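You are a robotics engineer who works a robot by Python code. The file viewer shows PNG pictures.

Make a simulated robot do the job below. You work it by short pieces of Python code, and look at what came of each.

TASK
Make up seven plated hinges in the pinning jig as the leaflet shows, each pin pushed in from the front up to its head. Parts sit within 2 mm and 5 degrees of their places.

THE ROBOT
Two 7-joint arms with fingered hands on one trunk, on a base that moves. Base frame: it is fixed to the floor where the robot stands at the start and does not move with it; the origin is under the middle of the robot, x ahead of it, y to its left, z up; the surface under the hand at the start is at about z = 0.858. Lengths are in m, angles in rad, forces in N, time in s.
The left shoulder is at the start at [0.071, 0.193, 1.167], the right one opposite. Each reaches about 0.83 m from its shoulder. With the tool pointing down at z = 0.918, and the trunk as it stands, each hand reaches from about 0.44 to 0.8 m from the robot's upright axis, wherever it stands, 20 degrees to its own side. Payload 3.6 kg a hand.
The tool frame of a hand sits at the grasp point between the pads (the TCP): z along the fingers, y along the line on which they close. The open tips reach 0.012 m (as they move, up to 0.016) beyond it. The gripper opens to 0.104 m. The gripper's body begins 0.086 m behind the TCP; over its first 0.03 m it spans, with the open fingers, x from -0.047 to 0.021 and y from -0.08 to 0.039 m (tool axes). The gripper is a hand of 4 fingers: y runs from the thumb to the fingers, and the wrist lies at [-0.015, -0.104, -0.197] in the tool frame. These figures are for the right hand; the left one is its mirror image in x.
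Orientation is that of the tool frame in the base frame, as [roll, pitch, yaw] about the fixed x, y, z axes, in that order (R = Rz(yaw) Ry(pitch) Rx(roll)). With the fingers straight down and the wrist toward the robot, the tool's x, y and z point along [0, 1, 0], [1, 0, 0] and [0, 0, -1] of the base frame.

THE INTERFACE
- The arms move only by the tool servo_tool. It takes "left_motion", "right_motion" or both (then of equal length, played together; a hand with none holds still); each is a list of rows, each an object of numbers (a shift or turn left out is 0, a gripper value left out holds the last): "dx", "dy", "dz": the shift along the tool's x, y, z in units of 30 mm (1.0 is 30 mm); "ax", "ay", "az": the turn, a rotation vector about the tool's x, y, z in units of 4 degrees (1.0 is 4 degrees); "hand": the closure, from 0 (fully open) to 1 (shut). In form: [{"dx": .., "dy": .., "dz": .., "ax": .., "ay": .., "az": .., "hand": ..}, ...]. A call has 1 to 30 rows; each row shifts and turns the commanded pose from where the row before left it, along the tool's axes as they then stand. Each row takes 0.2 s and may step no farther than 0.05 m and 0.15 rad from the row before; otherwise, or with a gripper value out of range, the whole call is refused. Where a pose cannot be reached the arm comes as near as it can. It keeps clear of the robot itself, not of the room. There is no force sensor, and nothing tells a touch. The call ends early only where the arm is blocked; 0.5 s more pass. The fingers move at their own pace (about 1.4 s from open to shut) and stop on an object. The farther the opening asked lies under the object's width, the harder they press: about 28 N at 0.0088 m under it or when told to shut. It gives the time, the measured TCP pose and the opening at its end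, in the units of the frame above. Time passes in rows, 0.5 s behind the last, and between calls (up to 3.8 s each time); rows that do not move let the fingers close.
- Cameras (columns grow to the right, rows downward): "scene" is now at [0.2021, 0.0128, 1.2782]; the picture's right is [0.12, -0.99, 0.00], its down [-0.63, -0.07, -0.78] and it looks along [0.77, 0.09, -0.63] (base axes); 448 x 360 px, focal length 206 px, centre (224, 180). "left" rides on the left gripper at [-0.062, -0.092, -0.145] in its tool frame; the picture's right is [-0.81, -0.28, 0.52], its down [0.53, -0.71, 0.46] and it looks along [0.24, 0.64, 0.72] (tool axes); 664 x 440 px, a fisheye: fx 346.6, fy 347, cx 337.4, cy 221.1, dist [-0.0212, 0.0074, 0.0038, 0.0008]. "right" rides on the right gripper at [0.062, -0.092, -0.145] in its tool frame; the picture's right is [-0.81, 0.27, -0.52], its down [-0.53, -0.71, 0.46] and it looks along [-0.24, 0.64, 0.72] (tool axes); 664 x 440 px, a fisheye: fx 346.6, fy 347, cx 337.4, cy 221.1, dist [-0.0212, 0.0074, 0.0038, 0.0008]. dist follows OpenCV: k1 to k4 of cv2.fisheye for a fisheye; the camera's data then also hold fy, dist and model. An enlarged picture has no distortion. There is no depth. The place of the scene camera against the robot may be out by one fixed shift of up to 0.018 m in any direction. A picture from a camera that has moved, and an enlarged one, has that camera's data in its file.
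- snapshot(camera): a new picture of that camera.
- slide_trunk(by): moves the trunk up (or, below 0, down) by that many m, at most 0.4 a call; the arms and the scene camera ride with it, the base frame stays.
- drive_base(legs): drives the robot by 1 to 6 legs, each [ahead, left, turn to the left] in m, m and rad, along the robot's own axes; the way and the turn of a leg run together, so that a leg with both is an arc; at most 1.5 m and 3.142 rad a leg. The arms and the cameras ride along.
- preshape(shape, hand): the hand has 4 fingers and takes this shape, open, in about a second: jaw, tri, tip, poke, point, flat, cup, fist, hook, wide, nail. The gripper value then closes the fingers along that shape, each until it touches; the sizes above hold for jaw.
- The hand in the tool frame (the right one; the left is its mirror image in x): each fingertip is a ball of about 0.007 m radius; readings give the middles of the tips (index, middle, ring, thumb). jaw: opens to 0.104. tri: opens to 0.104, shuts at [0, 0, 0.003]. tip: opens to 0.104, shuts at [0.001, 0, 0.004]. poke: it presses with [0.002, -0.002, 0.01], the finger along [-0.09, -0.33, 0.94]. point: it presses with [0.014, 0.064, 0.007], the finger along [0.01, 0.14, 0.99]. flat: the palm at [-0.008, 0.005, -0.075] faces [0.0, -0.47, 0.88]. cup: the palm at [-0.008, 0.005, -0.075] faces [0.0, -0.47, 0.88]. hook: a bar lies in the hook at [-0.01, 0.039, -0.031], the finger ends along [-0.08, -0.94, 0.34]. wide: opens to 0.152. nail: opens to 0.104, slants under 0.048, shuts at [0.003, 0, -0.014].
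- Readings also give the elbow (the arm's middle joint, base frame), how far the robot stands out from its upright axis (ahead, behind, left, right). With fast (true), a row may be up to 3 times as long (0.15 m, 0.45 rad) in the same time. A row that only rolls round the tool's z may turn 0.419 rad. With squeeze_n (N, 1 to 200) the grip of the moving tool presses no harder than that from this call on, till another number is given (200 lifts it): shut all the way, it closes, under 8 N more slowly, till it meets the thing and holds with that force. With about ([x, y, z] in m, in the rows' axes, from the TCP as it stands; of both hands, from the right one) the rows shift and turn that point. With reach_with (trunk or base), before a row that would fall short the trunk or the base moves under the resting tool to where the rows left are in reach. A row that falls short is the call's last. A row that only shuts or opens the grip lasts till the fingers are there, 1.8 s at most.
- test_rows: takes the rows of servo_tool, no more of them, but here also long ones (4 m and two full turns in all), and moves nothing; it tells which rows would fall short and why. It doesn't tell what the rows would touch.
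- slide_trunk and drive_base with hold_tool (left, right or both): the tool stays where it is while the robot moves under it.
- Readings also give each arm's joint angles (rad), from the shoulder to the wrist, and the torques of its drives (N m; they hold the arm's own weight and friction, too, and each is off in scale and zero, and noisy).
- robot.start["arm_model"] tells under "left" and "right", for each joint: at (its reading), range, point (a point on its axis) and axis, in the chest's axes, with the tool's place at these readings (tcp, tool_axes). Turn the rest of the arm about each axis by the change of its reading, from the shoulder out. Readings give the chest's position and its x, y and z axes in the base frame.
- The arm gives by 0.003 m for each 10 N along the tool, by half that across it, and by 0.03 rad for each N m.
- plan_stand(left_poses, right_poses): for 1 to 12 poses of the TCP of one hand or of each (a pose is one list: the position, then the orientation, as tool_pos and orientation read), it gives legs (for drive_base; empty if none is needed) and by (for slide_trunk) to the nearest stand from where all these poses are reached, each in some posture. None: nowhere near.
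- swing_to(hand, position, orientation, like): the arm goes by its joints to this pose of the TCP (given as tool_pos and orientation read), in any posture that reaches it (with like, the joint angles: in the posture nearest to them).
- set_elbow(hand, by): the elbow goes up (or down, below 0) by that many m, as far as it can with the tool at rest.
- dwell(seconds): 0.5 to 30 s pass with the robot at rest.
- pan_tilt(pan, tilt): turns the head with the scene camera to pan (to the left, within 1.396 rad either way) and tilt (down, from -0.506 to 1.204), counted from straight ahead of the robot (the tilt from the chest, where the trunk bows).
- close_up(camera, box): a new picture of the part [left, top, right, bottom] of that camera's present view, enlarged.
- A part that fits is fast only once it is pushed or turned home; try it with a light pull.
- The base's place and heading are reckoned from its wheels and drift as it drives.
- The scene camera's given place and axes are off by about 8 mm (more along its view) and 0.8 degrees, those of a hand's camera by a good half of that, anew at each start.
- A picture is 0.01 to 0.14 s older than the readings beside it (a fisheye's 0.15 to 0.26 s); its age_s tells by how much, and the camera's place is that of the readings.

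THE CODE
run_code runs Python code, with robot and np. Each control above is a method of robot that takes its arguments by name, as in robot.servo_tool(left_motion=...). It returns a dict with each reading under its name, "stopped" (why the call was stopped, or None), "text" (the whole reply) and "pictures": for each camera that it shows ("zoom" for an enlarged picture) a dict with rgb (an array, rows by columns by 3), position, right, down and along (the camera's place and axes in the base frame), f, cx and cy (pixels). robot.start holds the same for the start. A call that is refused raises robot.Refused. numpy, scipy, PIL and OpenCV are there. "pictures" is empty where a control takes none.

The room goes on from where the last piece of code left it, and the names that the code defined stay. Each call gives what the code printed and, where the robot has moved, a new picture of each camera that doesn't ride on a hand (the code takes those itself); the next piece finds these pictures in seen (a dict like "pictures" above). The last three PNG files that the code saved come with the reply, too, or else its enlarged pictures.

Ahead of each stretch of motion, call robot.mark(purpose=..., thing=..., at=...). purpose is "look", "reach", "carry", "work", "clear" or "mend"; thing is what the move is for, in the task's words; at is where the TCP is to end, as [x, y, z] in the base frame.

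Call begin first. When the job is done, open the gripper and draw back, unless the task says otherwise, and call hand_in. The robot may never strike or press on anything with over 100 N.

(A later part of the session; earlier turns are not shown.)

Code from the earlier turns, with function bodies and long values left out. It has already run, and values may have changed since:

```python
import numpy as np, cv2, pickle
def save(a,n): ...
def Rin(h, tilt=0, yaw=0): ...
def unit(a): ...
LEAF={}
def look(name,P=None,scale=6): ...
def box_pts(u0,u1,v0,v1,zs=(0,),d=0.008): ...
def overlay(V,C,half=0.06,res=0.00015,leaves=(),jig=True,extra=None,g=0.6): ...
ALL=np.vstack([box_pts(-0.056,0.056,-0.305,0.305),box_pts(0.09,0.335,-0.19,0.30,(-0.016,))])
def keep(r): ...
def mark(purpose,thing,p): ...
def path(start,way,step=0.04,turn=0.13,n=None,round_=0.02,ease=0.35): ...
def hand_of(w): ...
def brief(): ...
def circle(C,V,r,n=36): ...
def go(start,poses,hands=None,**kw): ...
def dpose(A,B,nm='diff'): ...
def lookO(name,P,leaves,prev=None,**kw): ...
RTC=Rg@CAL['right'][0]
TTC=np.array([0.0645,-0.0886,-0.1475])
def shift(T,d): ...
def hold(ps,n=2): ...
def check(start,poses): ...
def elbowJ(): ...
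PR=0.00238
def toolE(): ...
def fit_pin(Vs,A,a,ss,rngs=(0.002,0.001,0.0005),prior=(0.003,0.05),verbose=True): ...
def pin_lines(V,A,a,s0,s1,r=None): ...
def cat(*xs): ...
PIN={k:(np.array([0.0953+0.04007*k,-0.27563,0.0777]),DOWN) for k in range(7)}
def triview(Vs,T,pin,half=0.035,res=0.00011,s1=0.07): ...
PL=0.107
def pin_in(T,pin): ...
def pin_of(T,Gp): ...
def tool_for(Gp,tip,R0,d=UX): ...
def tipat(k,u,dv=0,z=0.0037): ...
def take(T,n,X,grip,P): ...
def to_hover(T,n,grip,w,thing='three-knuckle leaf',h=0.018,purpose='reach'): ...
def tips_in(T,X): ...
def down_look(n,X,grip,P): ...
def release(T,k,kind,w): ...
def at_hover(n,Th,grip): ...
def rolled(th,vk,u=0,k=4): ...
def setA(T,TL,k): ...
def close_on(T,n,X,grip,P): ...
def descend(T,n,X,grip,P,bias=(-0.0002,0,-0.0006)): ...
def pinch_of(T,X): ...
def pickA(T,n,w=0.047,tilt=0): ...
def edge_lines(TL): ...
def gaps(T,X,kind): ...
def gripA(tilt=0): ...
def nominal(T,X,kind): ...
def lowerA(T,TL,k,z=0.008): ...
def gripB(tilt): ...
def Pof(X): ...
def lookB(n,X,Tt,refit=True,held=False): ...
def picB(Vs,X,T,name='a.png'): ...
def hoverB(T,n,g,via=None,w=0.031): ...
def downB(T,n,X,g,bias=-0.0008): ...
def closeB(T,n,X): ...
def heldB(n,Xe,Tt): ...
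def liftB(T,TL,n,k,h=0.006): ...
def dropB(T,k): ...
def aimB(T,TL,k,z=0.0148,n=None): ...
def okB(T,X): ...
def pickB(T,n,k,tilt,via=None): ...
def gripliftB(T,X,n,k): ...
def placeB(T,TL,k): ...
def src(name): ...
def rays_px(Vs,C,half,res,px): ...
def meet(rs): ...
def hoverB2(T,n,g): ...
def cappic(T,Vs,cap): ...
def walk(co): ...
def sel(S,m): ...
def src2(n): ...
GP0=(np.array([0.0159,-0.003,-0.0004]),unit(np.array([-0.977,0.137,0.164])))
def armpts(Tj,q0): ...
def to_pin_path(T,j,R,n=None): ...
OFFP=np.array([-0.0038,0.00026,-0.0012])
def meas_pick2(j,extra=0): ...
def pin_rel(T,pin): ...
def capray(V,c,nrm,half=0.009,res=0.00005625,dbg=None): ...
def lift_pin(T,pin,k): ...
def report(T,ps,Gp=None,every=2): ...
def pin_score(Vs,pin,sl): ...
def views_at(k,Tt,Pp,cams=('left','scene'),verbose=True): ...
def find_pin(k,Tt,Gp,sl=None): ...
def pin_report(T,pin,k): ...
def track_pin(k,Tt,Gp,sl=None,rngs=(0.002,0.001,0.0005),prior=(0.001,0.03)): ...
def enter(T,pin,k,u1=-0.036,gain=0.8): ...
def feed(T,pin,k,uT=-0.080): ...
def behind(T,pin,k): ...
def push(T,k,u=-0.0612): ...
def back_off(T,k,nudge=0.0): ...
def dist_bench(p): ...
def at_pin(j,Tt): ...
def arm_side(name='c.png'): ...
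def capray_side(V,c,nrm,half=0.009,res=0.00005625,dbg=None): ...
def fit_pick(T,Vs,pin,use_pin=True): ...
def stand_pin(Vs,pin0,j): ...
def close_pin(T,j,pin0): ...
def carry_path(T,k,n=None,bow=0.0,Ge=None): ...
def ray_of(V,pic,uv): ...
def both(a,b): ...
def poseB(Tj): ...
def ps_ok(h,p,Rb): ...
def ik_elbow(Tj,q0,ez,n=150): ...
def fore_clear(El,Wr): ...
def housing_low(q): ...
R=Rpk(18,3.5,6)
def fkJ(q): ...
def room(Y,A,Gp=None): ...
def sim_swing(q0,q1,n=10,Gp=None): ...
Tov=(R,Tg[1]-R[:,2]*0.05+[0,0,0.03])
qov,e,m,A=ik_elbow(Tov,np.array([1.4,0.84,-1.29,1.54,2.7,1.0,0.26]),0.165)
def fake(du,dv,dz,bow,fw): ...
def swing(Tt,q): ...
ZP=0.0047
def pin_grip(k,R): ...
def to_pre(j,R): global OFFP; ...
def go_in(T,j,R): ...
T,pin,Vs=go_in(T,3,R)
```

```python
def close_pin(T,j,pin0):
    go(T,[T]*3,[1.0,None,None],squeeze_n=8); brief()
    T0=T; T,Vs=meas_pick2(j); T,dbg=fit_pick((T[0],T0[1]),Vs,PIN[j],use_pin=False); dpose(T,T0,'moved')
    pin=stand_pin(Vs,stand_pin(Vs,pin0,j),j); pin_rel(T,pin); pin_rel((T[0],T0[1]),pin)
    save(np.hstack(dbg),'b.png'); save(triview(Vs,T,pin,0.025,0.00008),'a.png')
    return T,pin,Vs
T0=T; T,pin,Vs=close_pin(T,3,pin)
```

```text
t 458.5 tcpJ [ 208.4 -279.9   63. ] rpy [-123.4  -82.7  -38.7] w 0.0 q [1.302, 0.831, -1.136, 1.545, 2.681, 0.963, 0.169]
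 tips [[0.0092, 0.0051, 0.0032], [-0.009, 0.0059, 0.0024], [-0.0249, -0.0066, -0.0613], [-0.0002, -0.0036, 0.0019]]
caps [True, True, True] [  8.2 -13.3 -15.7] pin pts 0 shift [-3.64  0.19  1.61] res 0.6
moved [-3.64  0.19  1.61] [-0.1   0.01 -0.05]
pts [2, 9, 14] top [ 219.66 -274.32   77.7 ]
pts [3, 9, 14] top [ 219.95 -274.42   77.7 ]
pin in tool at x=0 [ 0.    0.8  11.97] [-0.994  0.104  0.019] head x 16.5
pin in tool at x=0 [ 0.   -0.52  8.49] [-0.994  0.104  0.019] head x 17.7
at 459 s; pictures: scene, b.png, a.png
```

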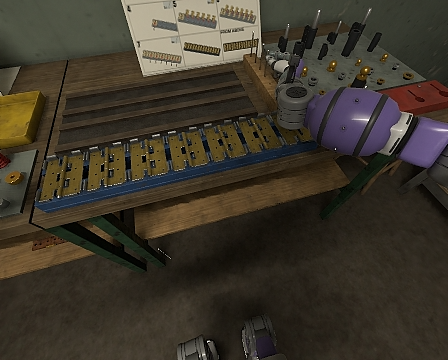

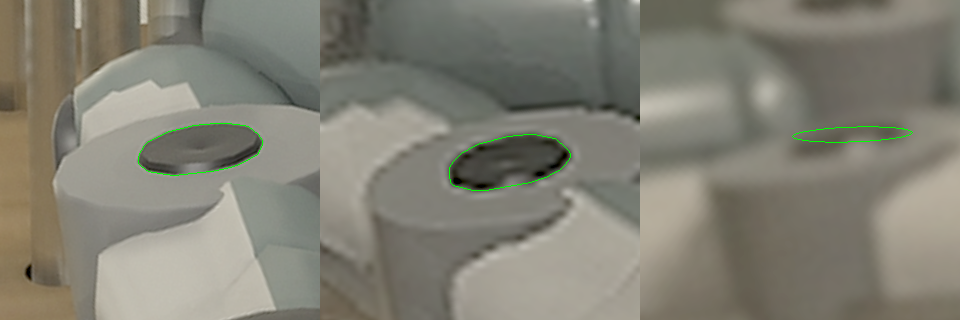

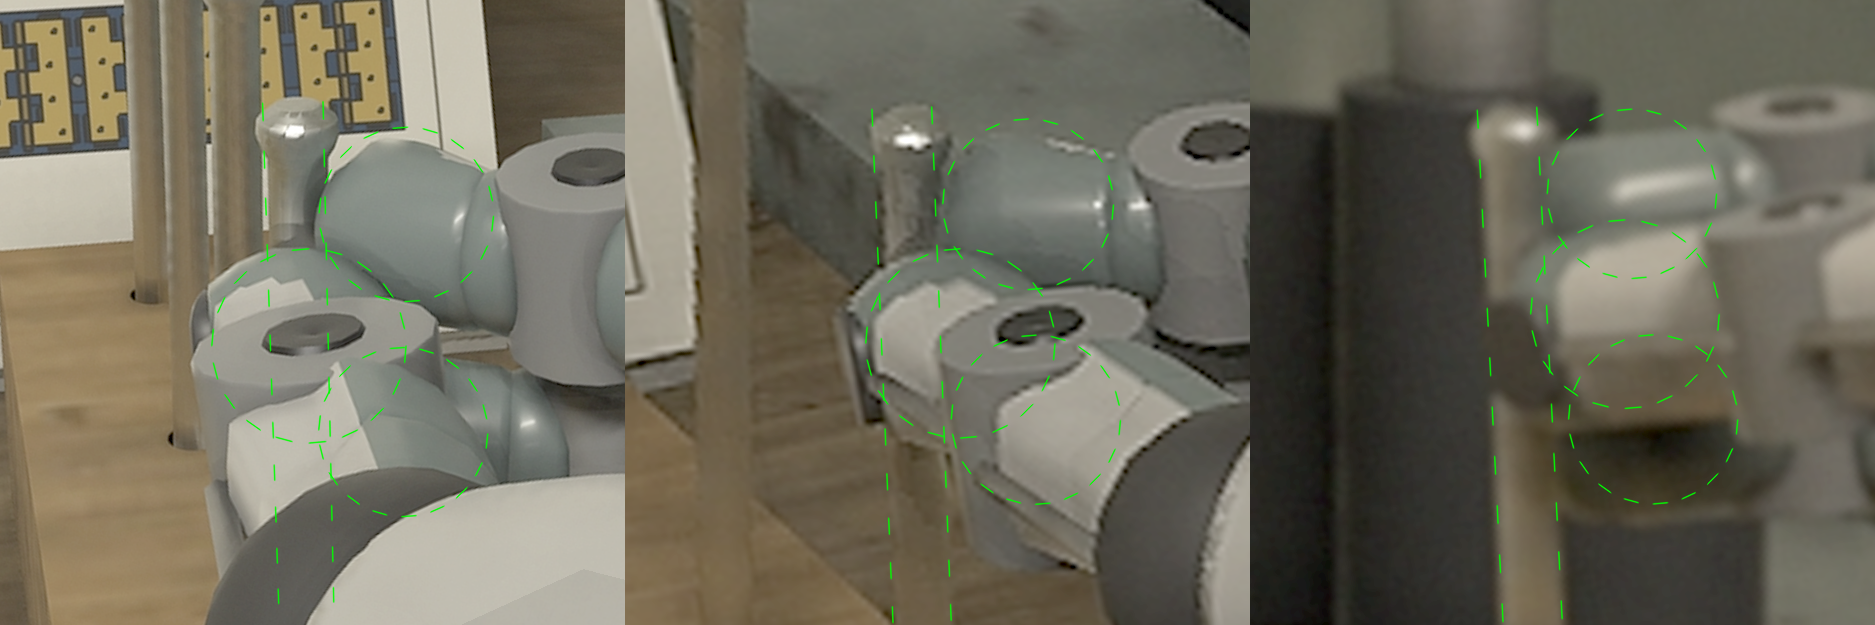

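```python
mark('mend','pin for hinge 3 slid out past the tips: grip anew',T0[1]+R[:,2]*0.003)
go(T0,[T0]*5,[hand_of(0.02)]+[None]*4,squeeze_n=200); brief()
T,Vs=meas_pick2(3); T,dbg=fit_pick((T[0],T0[1]),Vs,None,use_pin=False); dpose(T,T0,'vs before')
pin=stand_pin(Vs,stand_pin(Vs,pin,3),3); T,dbg=fit_pick(T,Vs,pin); pin=stand_pin(Vs,pin,3); pin_rel(T,pin)
save(np.hstack(dbg),'b.png'); save(triview(Vs,T,pin,0.025,0.00008),'a.png')
```

```text
t 460.3 tcpJ [ 212.  -278.9   62.1] rpy [-122.6  -82.7  -39.5] w 0.0184 q [1.304, 0.827, -1.136, 1.538, 2.681, 0.96, 0.169]
 tips [[0.0084, 0.0172, 0.004], [-0.0085, 0.017, 0.0037], [-0.0243, -0.0069, -0.0546], [0.0, -0.0179, 0.0021]]
caps [True, True, True] [  8.2 -28.8 -16.6] pin pts 0 shift [0.11 0.16 0.33] res 0.6
vs before [0.11 0.16 0.33] [-0.02 -0.05 -0.06]
pts [3, 9, 14] top [ 219.94 -274.11   77.7 ]
pts [3, 9, 14] top [ 219.94 -274.11   77.7 ]
caps [True, True, True] [  8.2 -28.8 -16.6] pin pts 9 shift [-0.07  0.03  0.04] res 0.6
pts [3, 9, 14] top [ 219.92 -274.09   77.7 ]
pin in tool at x=0 [ 0.   -0.61  8.47] [-0.994  0.108  0.016] head x 17.3
at 460 s; pictures: scene, b.png, a.png
```

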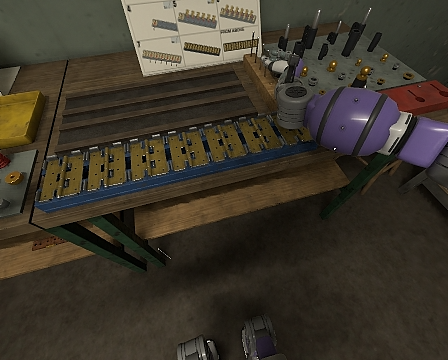

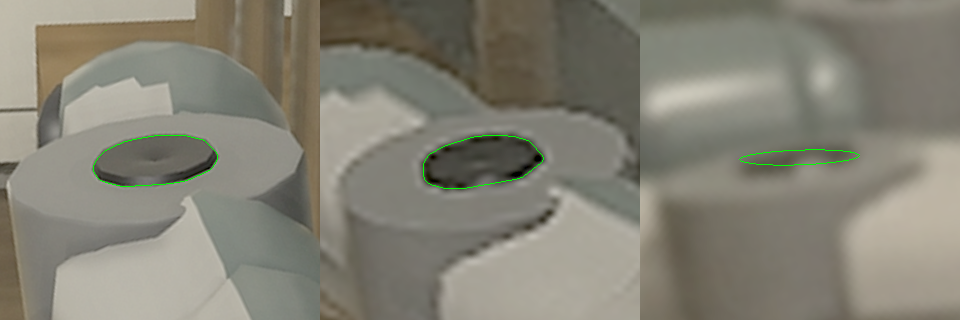

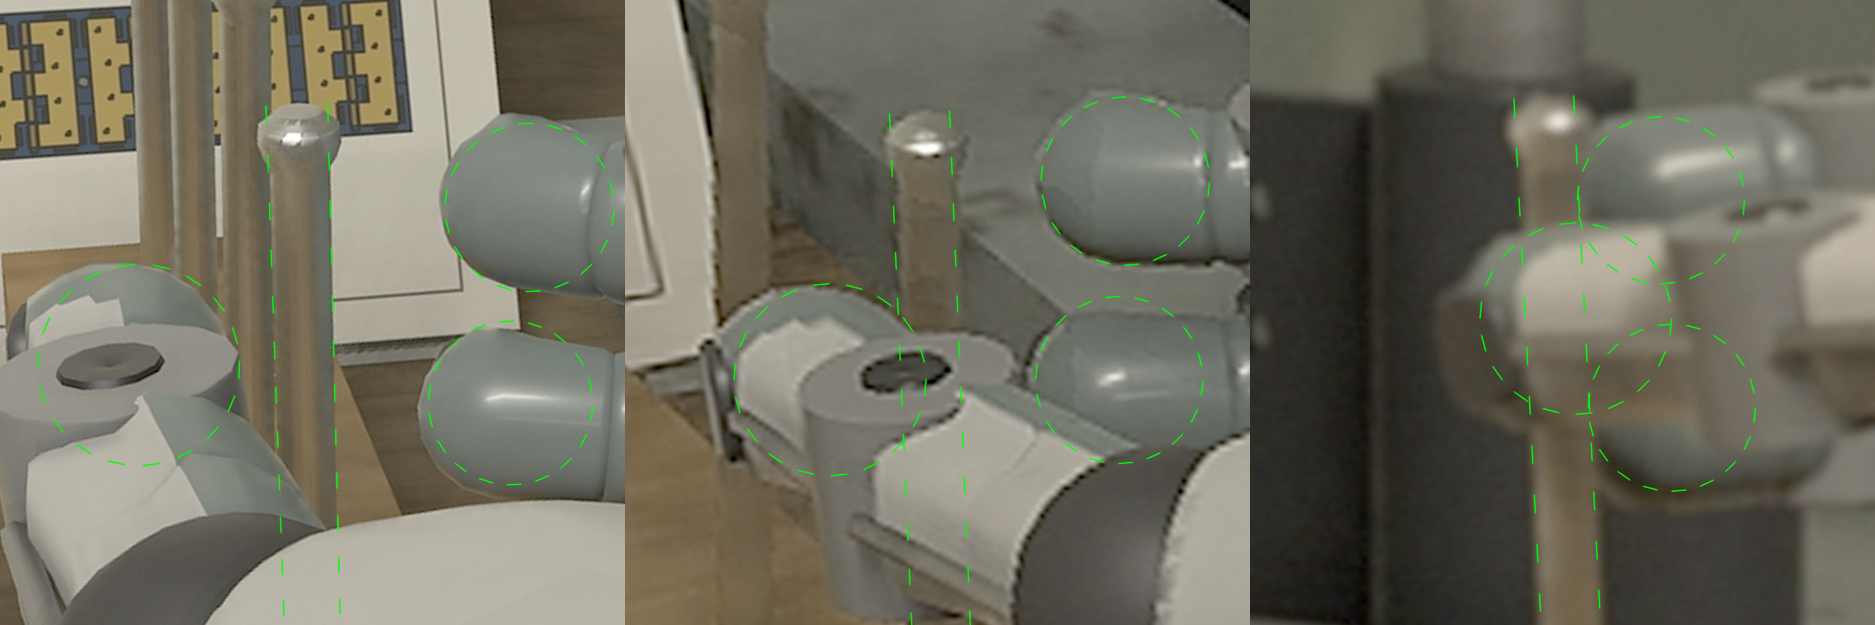

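```python
def pin_at0(T,pin):
    G=pin_in(T,pin); return G[0]-G[1]*G[0][0]/G[1][0]
def look_pin(Te,j,pin0,use_pin=True):
    T,Vs=meas_pick2(j); T,dbg=fit_pick((T[0],Te[1]),Vs,None,use_pin=False)
    pin=stand_pin(Vs,stand_pin(Vs,pin0,j),j)
    if use_pin: T,dbg=fit_pick(T,Vs,pin); pin=stand_pin(Vs,pin,j)
    dpose(T,Te,'err'); pin_rel(T,pin)
    save(np.hstack(dbg),'b.png'); save(triview(Vs,T,pin,0.025,0.00008),'a.png'); return T,pin,Vs
p0=pin_at0(T,pin); Tg=shift(T,T[0]@(p0-[0,-0.0007,0.0037])+[0,0,0.0003])
go(T,[Tg]*5,[None,hand_of(0.010)]+[None]*3); brief()
T,pin,Vs=look_pin(Tg,3,pin)
```

```text
t 462.2 tcpJ [ 215.9 -277.8   63.3] rpy [-122.6  -82.7  -39.5] w 0.0089 q [1.311, 0.813, -1.136, 1.518, 2.681, 0.951, 0.166]
 tips [[0.0084, 0.0077, 0.0037], [-0.0087, 0.0099, 0.0031], [-0.0251, -0.0048, -0.063], [0.0003, -0.0102, 0.0017]]
caps [True, True, True] [  8.2 -20.  -16.1] pin pts 0 shift [-1.75  0.21  0.66] res 0.5
pts [3, 9, 14] top [ 219.01 -275.77   77.7 ]
pts [3, 9, 14] top [ 218.97 -275.88   77.7 ]
caps [True, True, True] [  8.2 -20.  -16.1] pin pts 4 shift [-0.05  0.03  0.02] res 0.4
pts [3, 9, 14] top [ 218.92 -275.85   77.7 ]
err [-1.8   0.25  0.67] [0. 0. 0.]
pin in tool at x=0 [0.   1.22 4.17] [-0.995  0.093  0.033] head x 16.6
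at 462 s; pictures: scene, b.png, a.png
```

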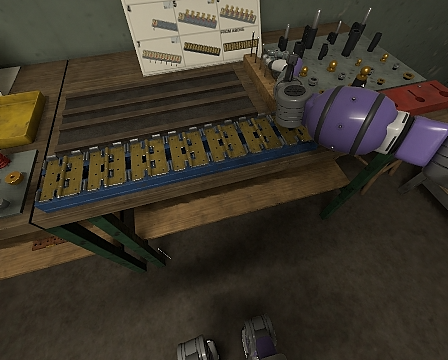

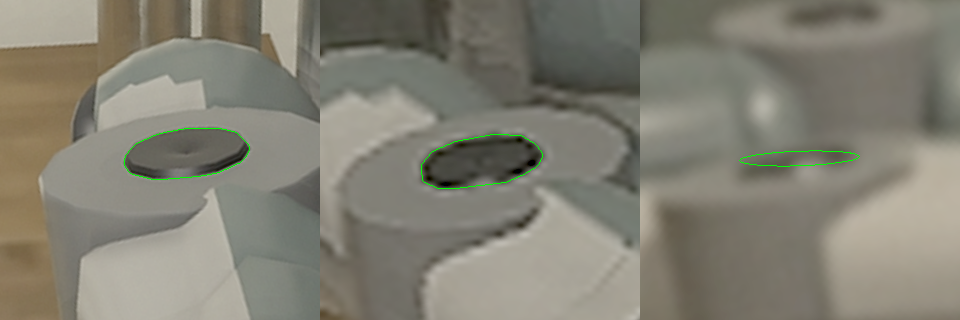

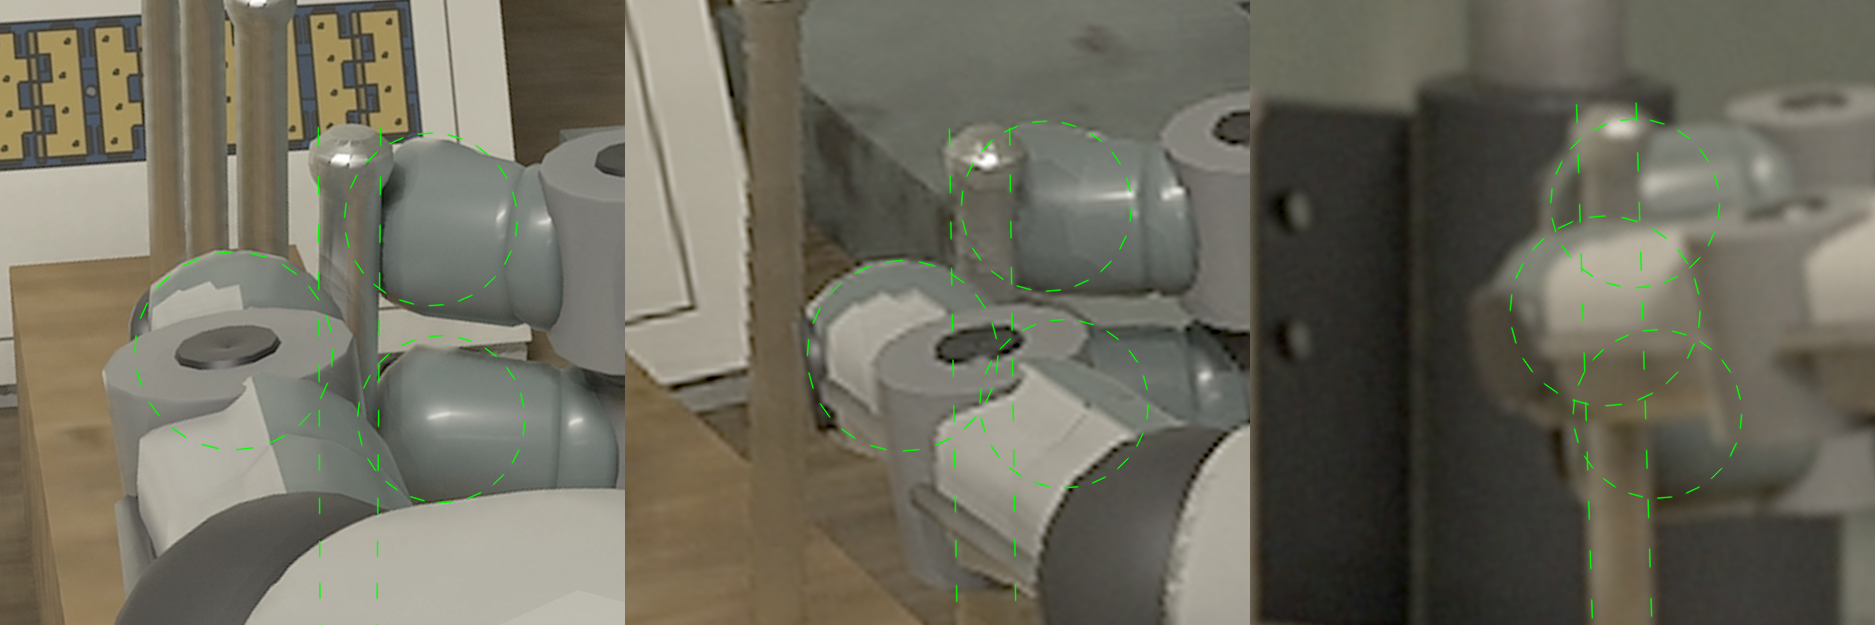

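```python
keep(robot.dwell(seconds=0.6)); brief()
T,pin,Vs=look_pin(T,3,pin)
```

```text
t 462.8 tcpJ [ 215.9 -277.8   63.3] rpy [-122.6  -82.7  -39.5] w 0.0094 q [1.311, 0.813, -1.136, 1.518, 2.681, 0.951, 0.168]
 tips [[0.0078, 0.0123, 0.0044], [-0.0096, 0.0118, 0.0038], [-0.0253, -0.007, -0.0568], [-0.0001, -0.012, 0.0024]]
caps [True, True, True] [  8.2 -21.6 -15.8] pin pts 0 shift [ 0.27 -0.28 -0.1 ] res 0.4
pts [3, 9, 14] top [ 219.6  -275.41   77.7 ]
pts [3, 9, 14] top [ 219.69 -275.44   77.7 ]
caps [True, True, True] [  8.2 -21.6 -15.8] pin pts 6 shift [-0.03 -0.01  0.01] res 0.4
pts [3, 9, 14] top [ 219.67 -275.44   77.7 ]
err [ 0.25 -0.29 -0.1 ] [0. 0. 0.]
pin in tool at x=0 [0.   0.73 4.7 ] [-0.995  0.095  0.024] head x 16.7
at 463 s; pictures: scene, b.png, a.png
```

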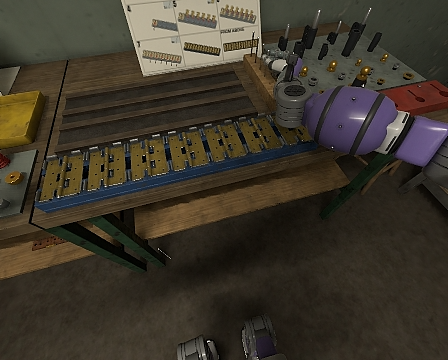

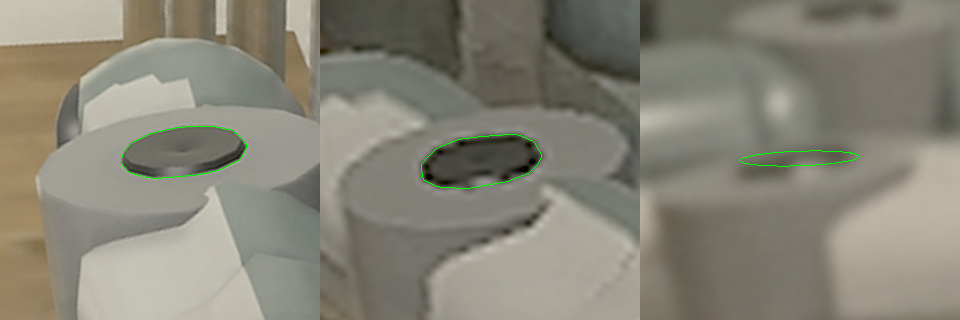

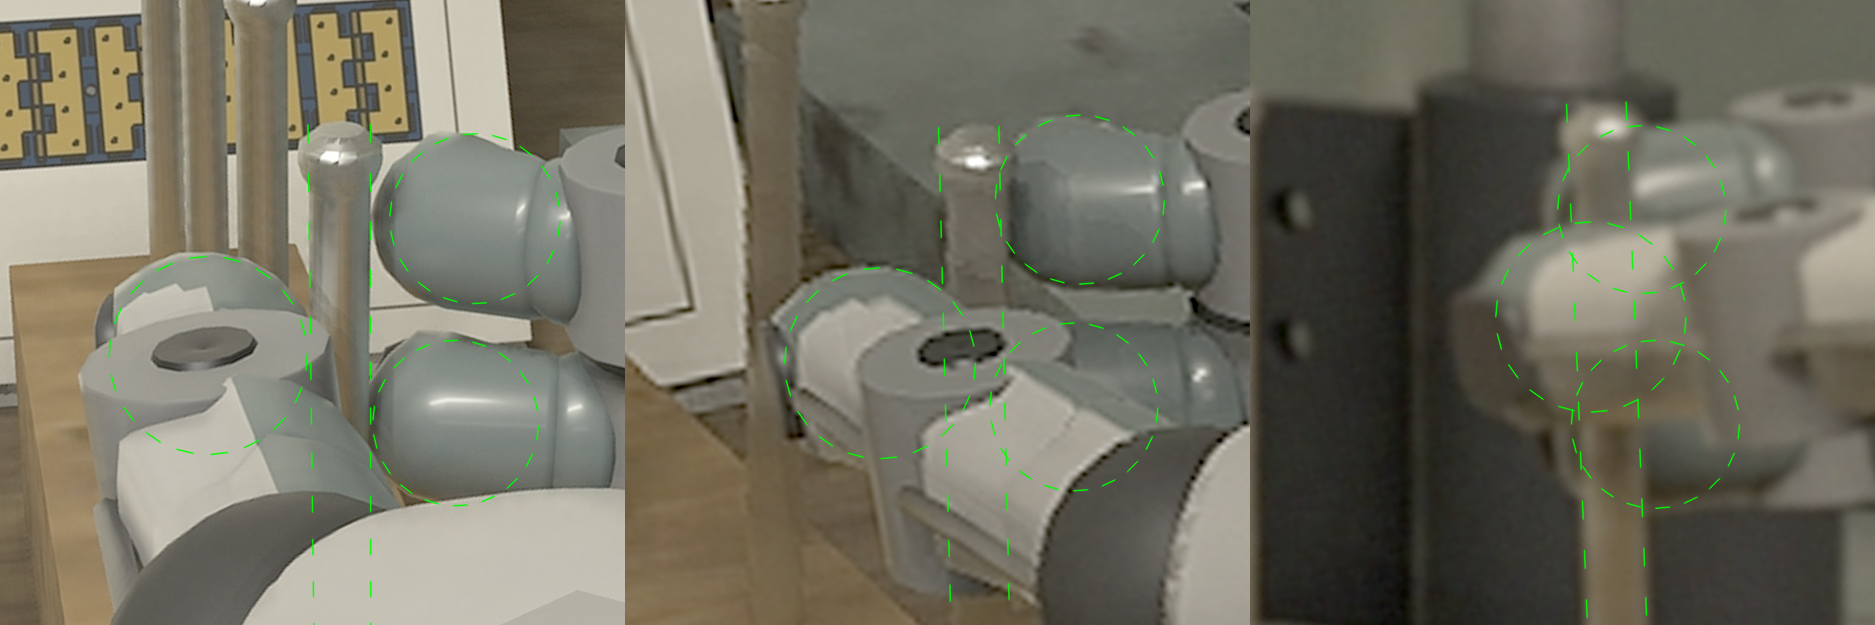

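```python
Tg=shift(T,T[0]@[0,0.0004,0.0012])
go(T,[Tg]*3); brief()
T,pin,Vs=look_pin(Tg,3,pin)
```

```text
t 463.5 tcpJ [ 218.9 -276.8   62.1] rpy [-121.9  -82.8  -40.1] w 0.0109 q [1.312, 0.81, -1.134, 1.51, 2.681, 0.948, 0.166]
 tips [[0.0078, 0.0123, 0.0044], [-0.0096, 0.0118, 0.0038], [-0.0255, -0.0073, -0.054], [0.0005, -0.0131, 0.0033]]
caps [True, True, True] [  8.2 -23.7 -16.2] pin pts 0 shift [ 2.13 -0.58 -0.48] res 1.5
pts [3, 9, 14] top [ 220.55 -276.88   77.7 ]
pts [3, 9, 14] top [ 220.6  -276.95   77.7 ]
caps [True, True, True] [  8.2 -23.7 -16.2] pin pts 8 shift [-0.02  0.01  0.03] res 1.6
pts [3, 9, 14] top [ 220.61 -276.96   77.7 ]
err [ 2.11 -0.56 -0.45] [ 0.03 -0.1   0.05]
pin in tool at x=0 [0.   0.54 2.  ] [-0.997  0.076  0.017] head x 17.1
at 463 s; pictures: scene, b.png, a.png
```

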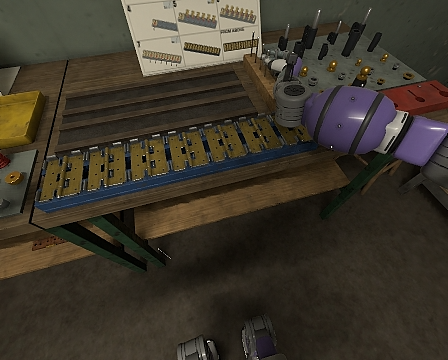

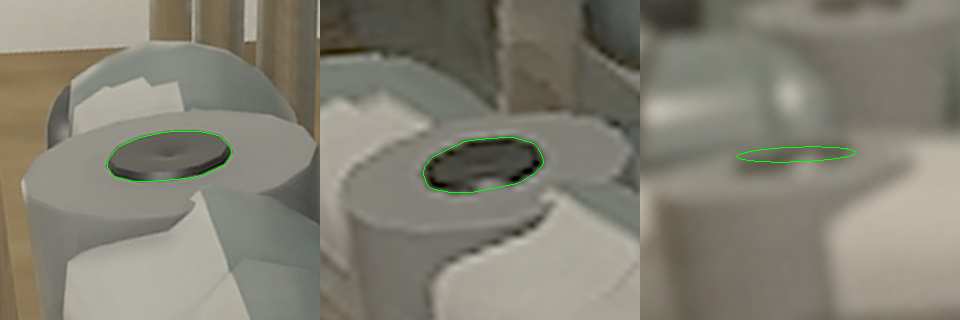

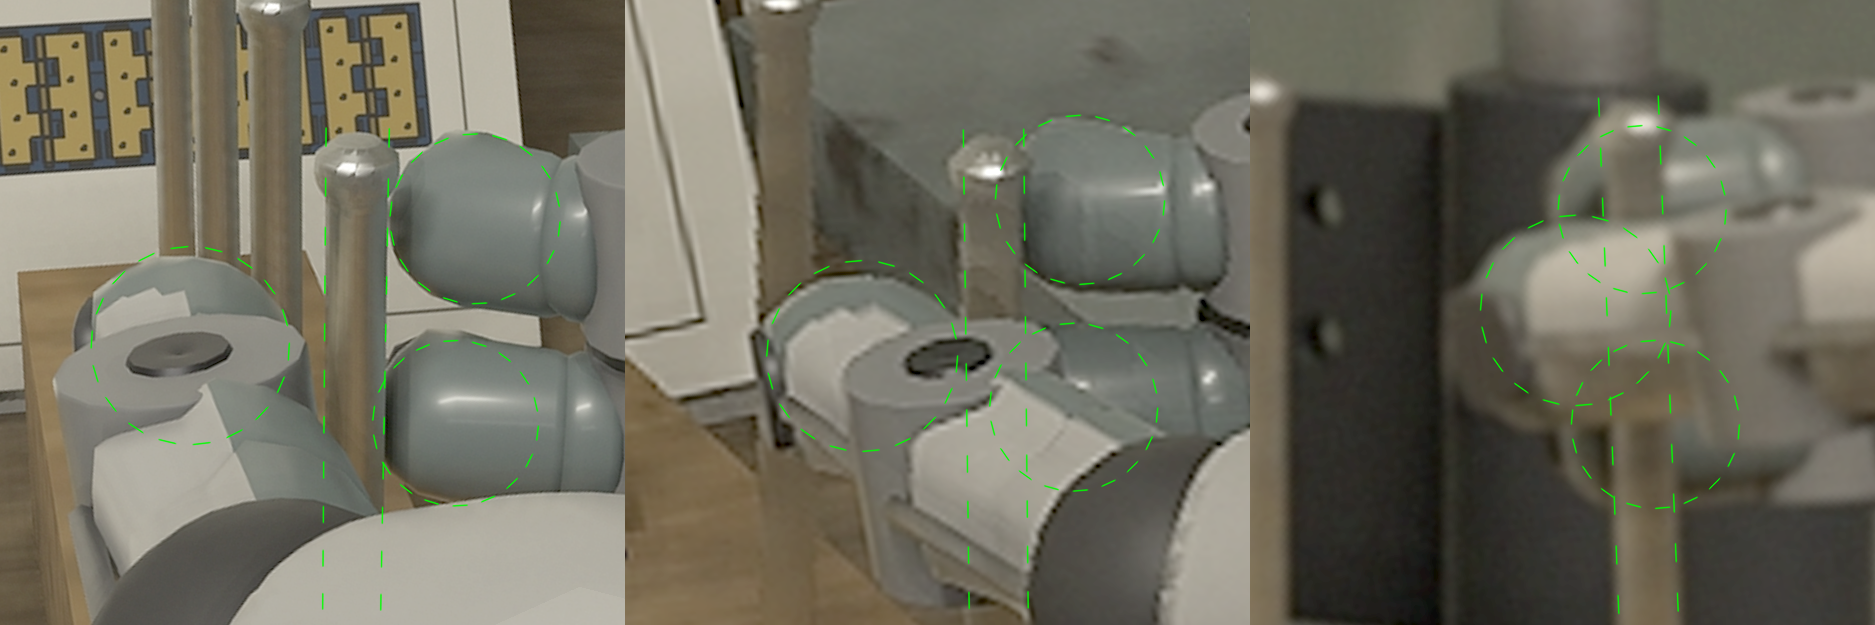

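```python
Tg=shift(T,T[0]@[0,0.0003,-0.0016])
go(T,[Tg]*5); brief()
T,pin,Vs=look_pin(Tg,3,pin)
```

```text
t 464.5 tcpJ [ 217.7 -277.4   61. ] rpy [-122.6  -82.7  -39.5] w 0.0109 q [1.311, 0.813, -1.134, 1.515, 2.681, 0.948, 0.166]
 tips [[0.0078, 0.0123, 0.0044], [-0.0096, 0.0118, 0.0038], [-0.0255, -0.0073, -0.054], [0.0005, -0.0131, 0.0033]]
caps [True, True, True] [  8.2 -23.7 -16.2] pin pts 0 shift [-0.71  0.09 -0.06] res 0.2
pts [3, 9, 14] top [ 219.81 -275.78   77.7 ]
pts [3, 9, 14] top [ 219.81 -275.81   77.7 ]
caps [True, True, True] [  8.2 -23.7 -16.2] pin pts 8 shift [-0.08  0.03  0.05] res 0.2
pts [3, 9, 14] top [ 219.78 -275.78   77.7 ]
err [-0.8   0.12 -0.01] [-0.03  0.1  -0.05]
pin in tool at x=0 [ 0.   -0.51  3.97] [-0.996  0.091  0.024] head x 17.0
at 465 s; pictures: scene, b.png, a.png
```

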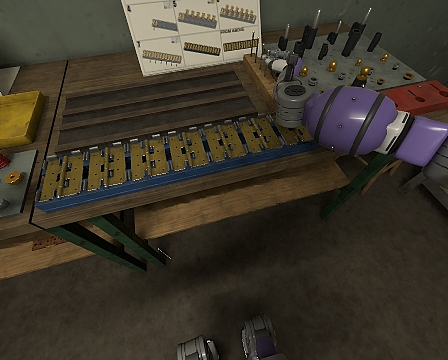

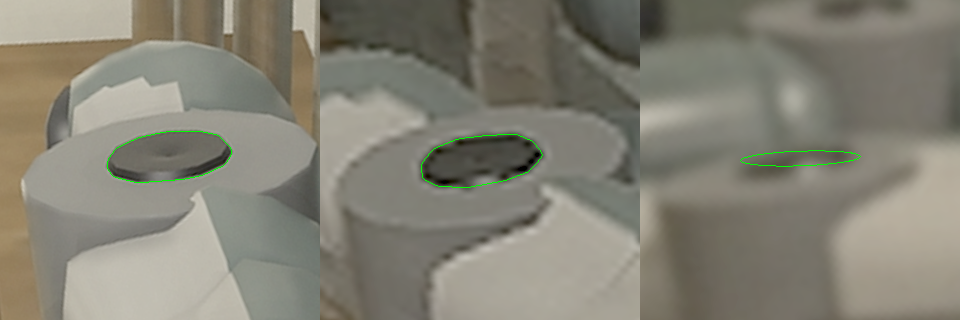

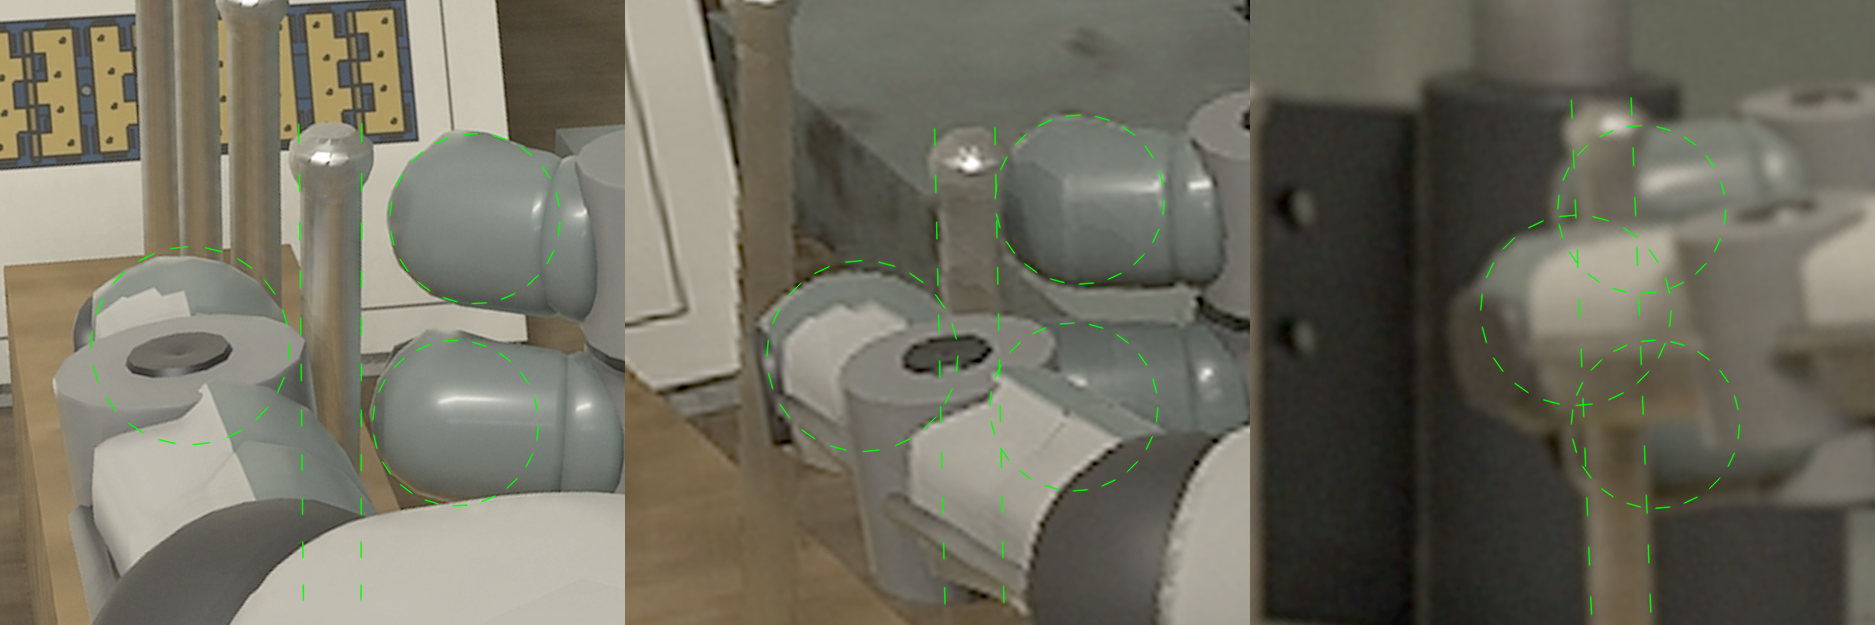

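```python
T0=T
go(T,[T]*3,[1.0,None,None],squeeze_n=7.5); brief()
T,pin,Vs=look_pin(T0,3,pin,use_pin=False)
```

```text
t 465.8 tcpJ [ 217.8 -277.4   61.2] rpy [-122.6  -82.7  -39.5] w 0.002 q [1.311, 0.813, -1.134, 1.515, 2.681, 0.949, 0.166]
 tips [[0.008, 0.0068, 0.003], [-0.0088, 0.0085, 0.0035], [-0.0253, -0.0067, -0.0594], [-0.0002, -0.0073, 0.0026]]
caps [True, True, True] [  8.2 -18.2 -15.3] pin pts 0 shift [-0.91 -0.02  0.56] res 0.2
pts [3, 9, 14] top [ 219.18 -276.85   77.7 ]
pts [3, 9, 14] top [ 219.17 -276.94   77.7 ]
err [-0.91 -0.02  0.56] [0. 0. 0.]
pin in tool at x=0 [0.   0.51 4.11] [-0.996  0.081  0.034] head x 16.6
at 466 s; pictures: scene, b.png, a.png
```

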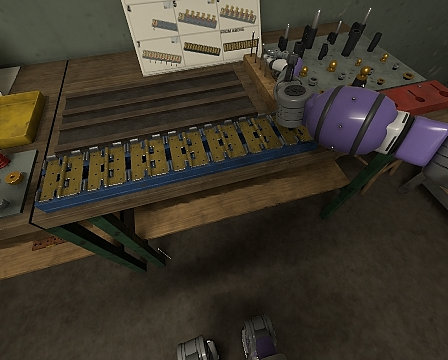

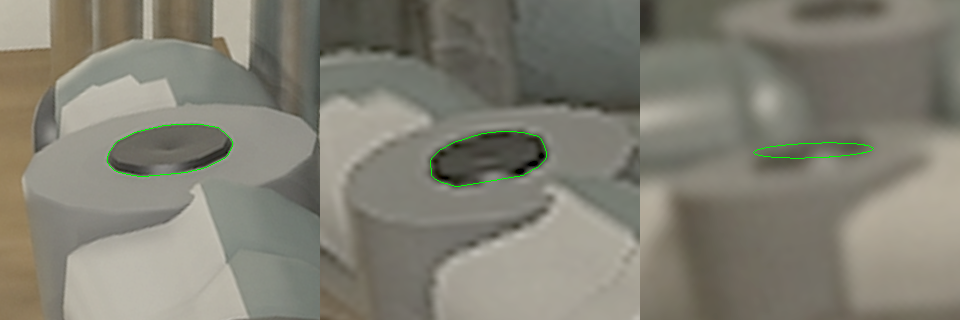

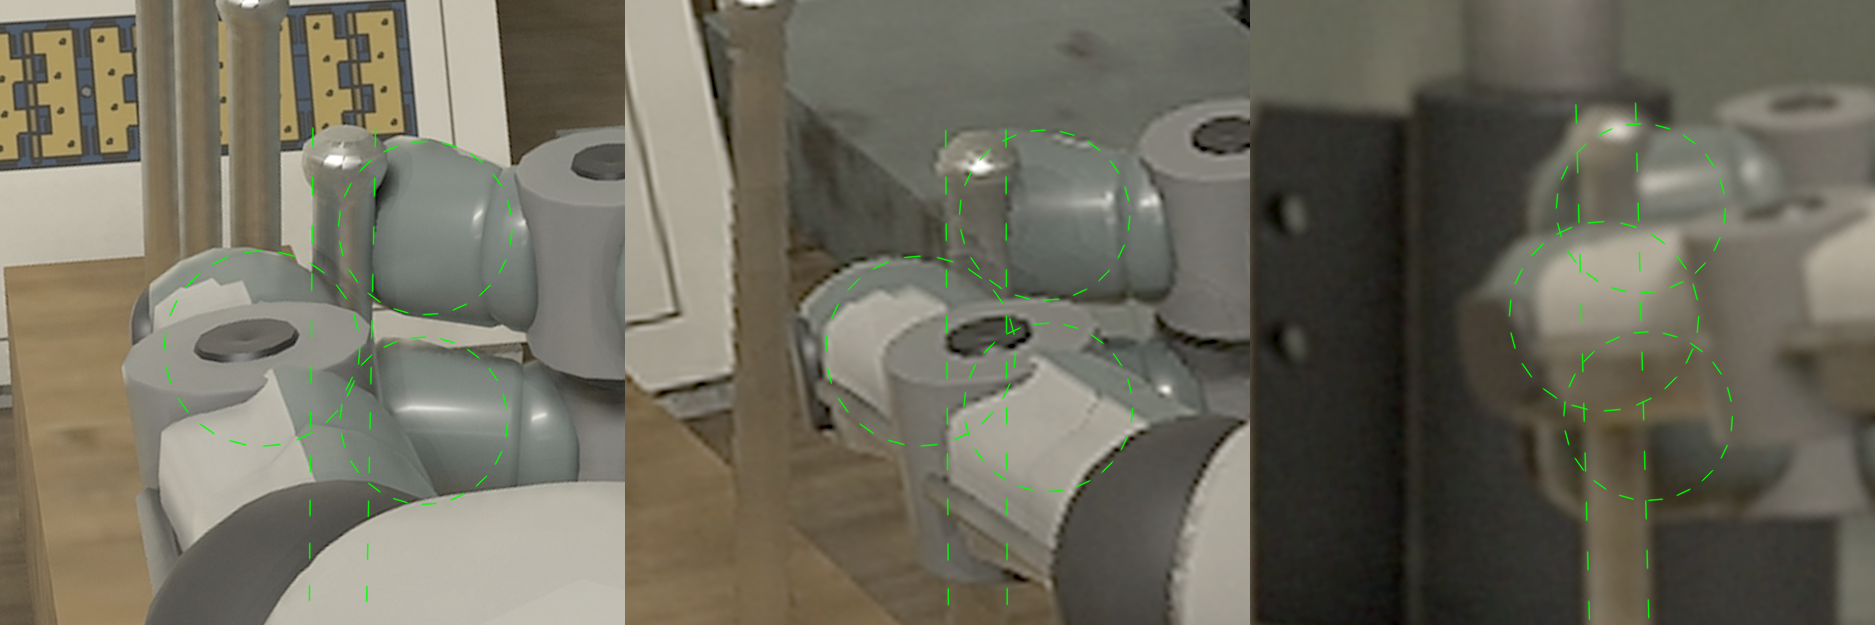

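```python
def search_pin(Vs,T,Gp,sl,dys=(0,-0.04,0.04,-0.08,-0.12),dzs=(0,-0.04,0.04,0.08,0.12)):
    best=None; piv=Gp[0]+0.018*Gp[1]
    for dy in dys:
        for dz in dzs:
            a=unit(Gp[1]+[0,dy,dz])
            try: p=fit_pin(Vs,*pin_of(T,(piv-0.018*a,a)),sl,(0.003,0.0015,0.0006),(0.002,0.05),verbose=False)
            except Exception: continue
            sc=pin_score(Vs,p,sl)
            if best is None or sc>best[0]: best=(sc,p)
    print('score',best[0],'of',sum(len(s_) for s_ in sl)); return fit_pin(Vs,*best[1],sl,(0.0006,),(0.002,0.05))
def lift_pin(T,pin,k):
    mark('carry','pin to hinge %d'%k,tool_for(GP0,tipat(k,-0.052),Rin('right'))[1])
    T1=shift(T,np.r_[-pin[1][:2]*0.03,0.052]); Gp=pin_in(T,pin)
    go(T,hold(path(T,[T1],n=6,ease=0.8),3)); brief()
    T=(toolE()[0],T1[1]); Pp=box_pts(-0.025,0.025,-0.03,0.03,(-0.1,-0.08,-0.06,-0.04,-0.02,0,0.025))+T[1]
    V=look('right'); V.R=T[0]@RTC; V.t=T[1]+T[0]@TTC; V.cover(robot,Pp,4.5)
    Vs=[V]+[lookO(c,np.vstack([Pp,ALL[::3]]),list(LEAF),verbose=False) for c in ('scene','left')]
    pin=search_pin(Vs[1:],T,Gp,[np.r_[0.006,np.arange(0.05,0.1,0.003)],np.r_[0.006,np.arange(0.032,0.1,0.003)]]); pin_rel(T,pin); print('tip',((pin[0]+PL*pin[1])*1000).round(1))
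    save(np.hstack([overlay(X,pin[0]+0.05*pin[1],(0.035,0.07),0.00014,jig=False,extra=cat(pin_lines(X,*pin,0.006,0.104),circle(pin[0]+(PL-PR)*pin[1],X,PR),circle(pin[0]+0.0026*pin[1],X,0.0033))) for X in Vs]),'a.png')
    save(triview(Vs,T,pin,0.025,0.00008),'b.png')
    return T,pin,Vs
T=(T[0],(T[1]+T0[1])/2); pin_rel(T,pin)
T,pin,Vs=lift_pin(T,pin,3); Gp=pin_in(T,pin)
```

```text
pin in tool at x=0 [0.   0.37 3.66] [-0.996  0.081  0.034] head x 16.8
t 467.8 tcpJ [ 218.9 -277.9  114.6] rpy [-122.6  -82.7  -39.5] w 0.0012 q [1.389, 0.866, -1.122, 1.618, 2.815, 0.993, 0.051]
 tips [[0.0079, 0.0066, 0.0042], [-0.0087, 0.0077, 0.0042], [-0.0249, -0.0051, -0.0656], [-0.0002, -0.0073, 0.0026]]
score 42 of 42
pin [('scene', 18, 17, 4.84), ('left', 24, 24, 5.14)]
pin in tool at x=0 [ 0.   -0.36  3.68] [-1.     0.025  0.009] head x 16.7
tip [ 212.1 -271.    23.1]
at 468 s; pictures: scene, a.png, b.png
```

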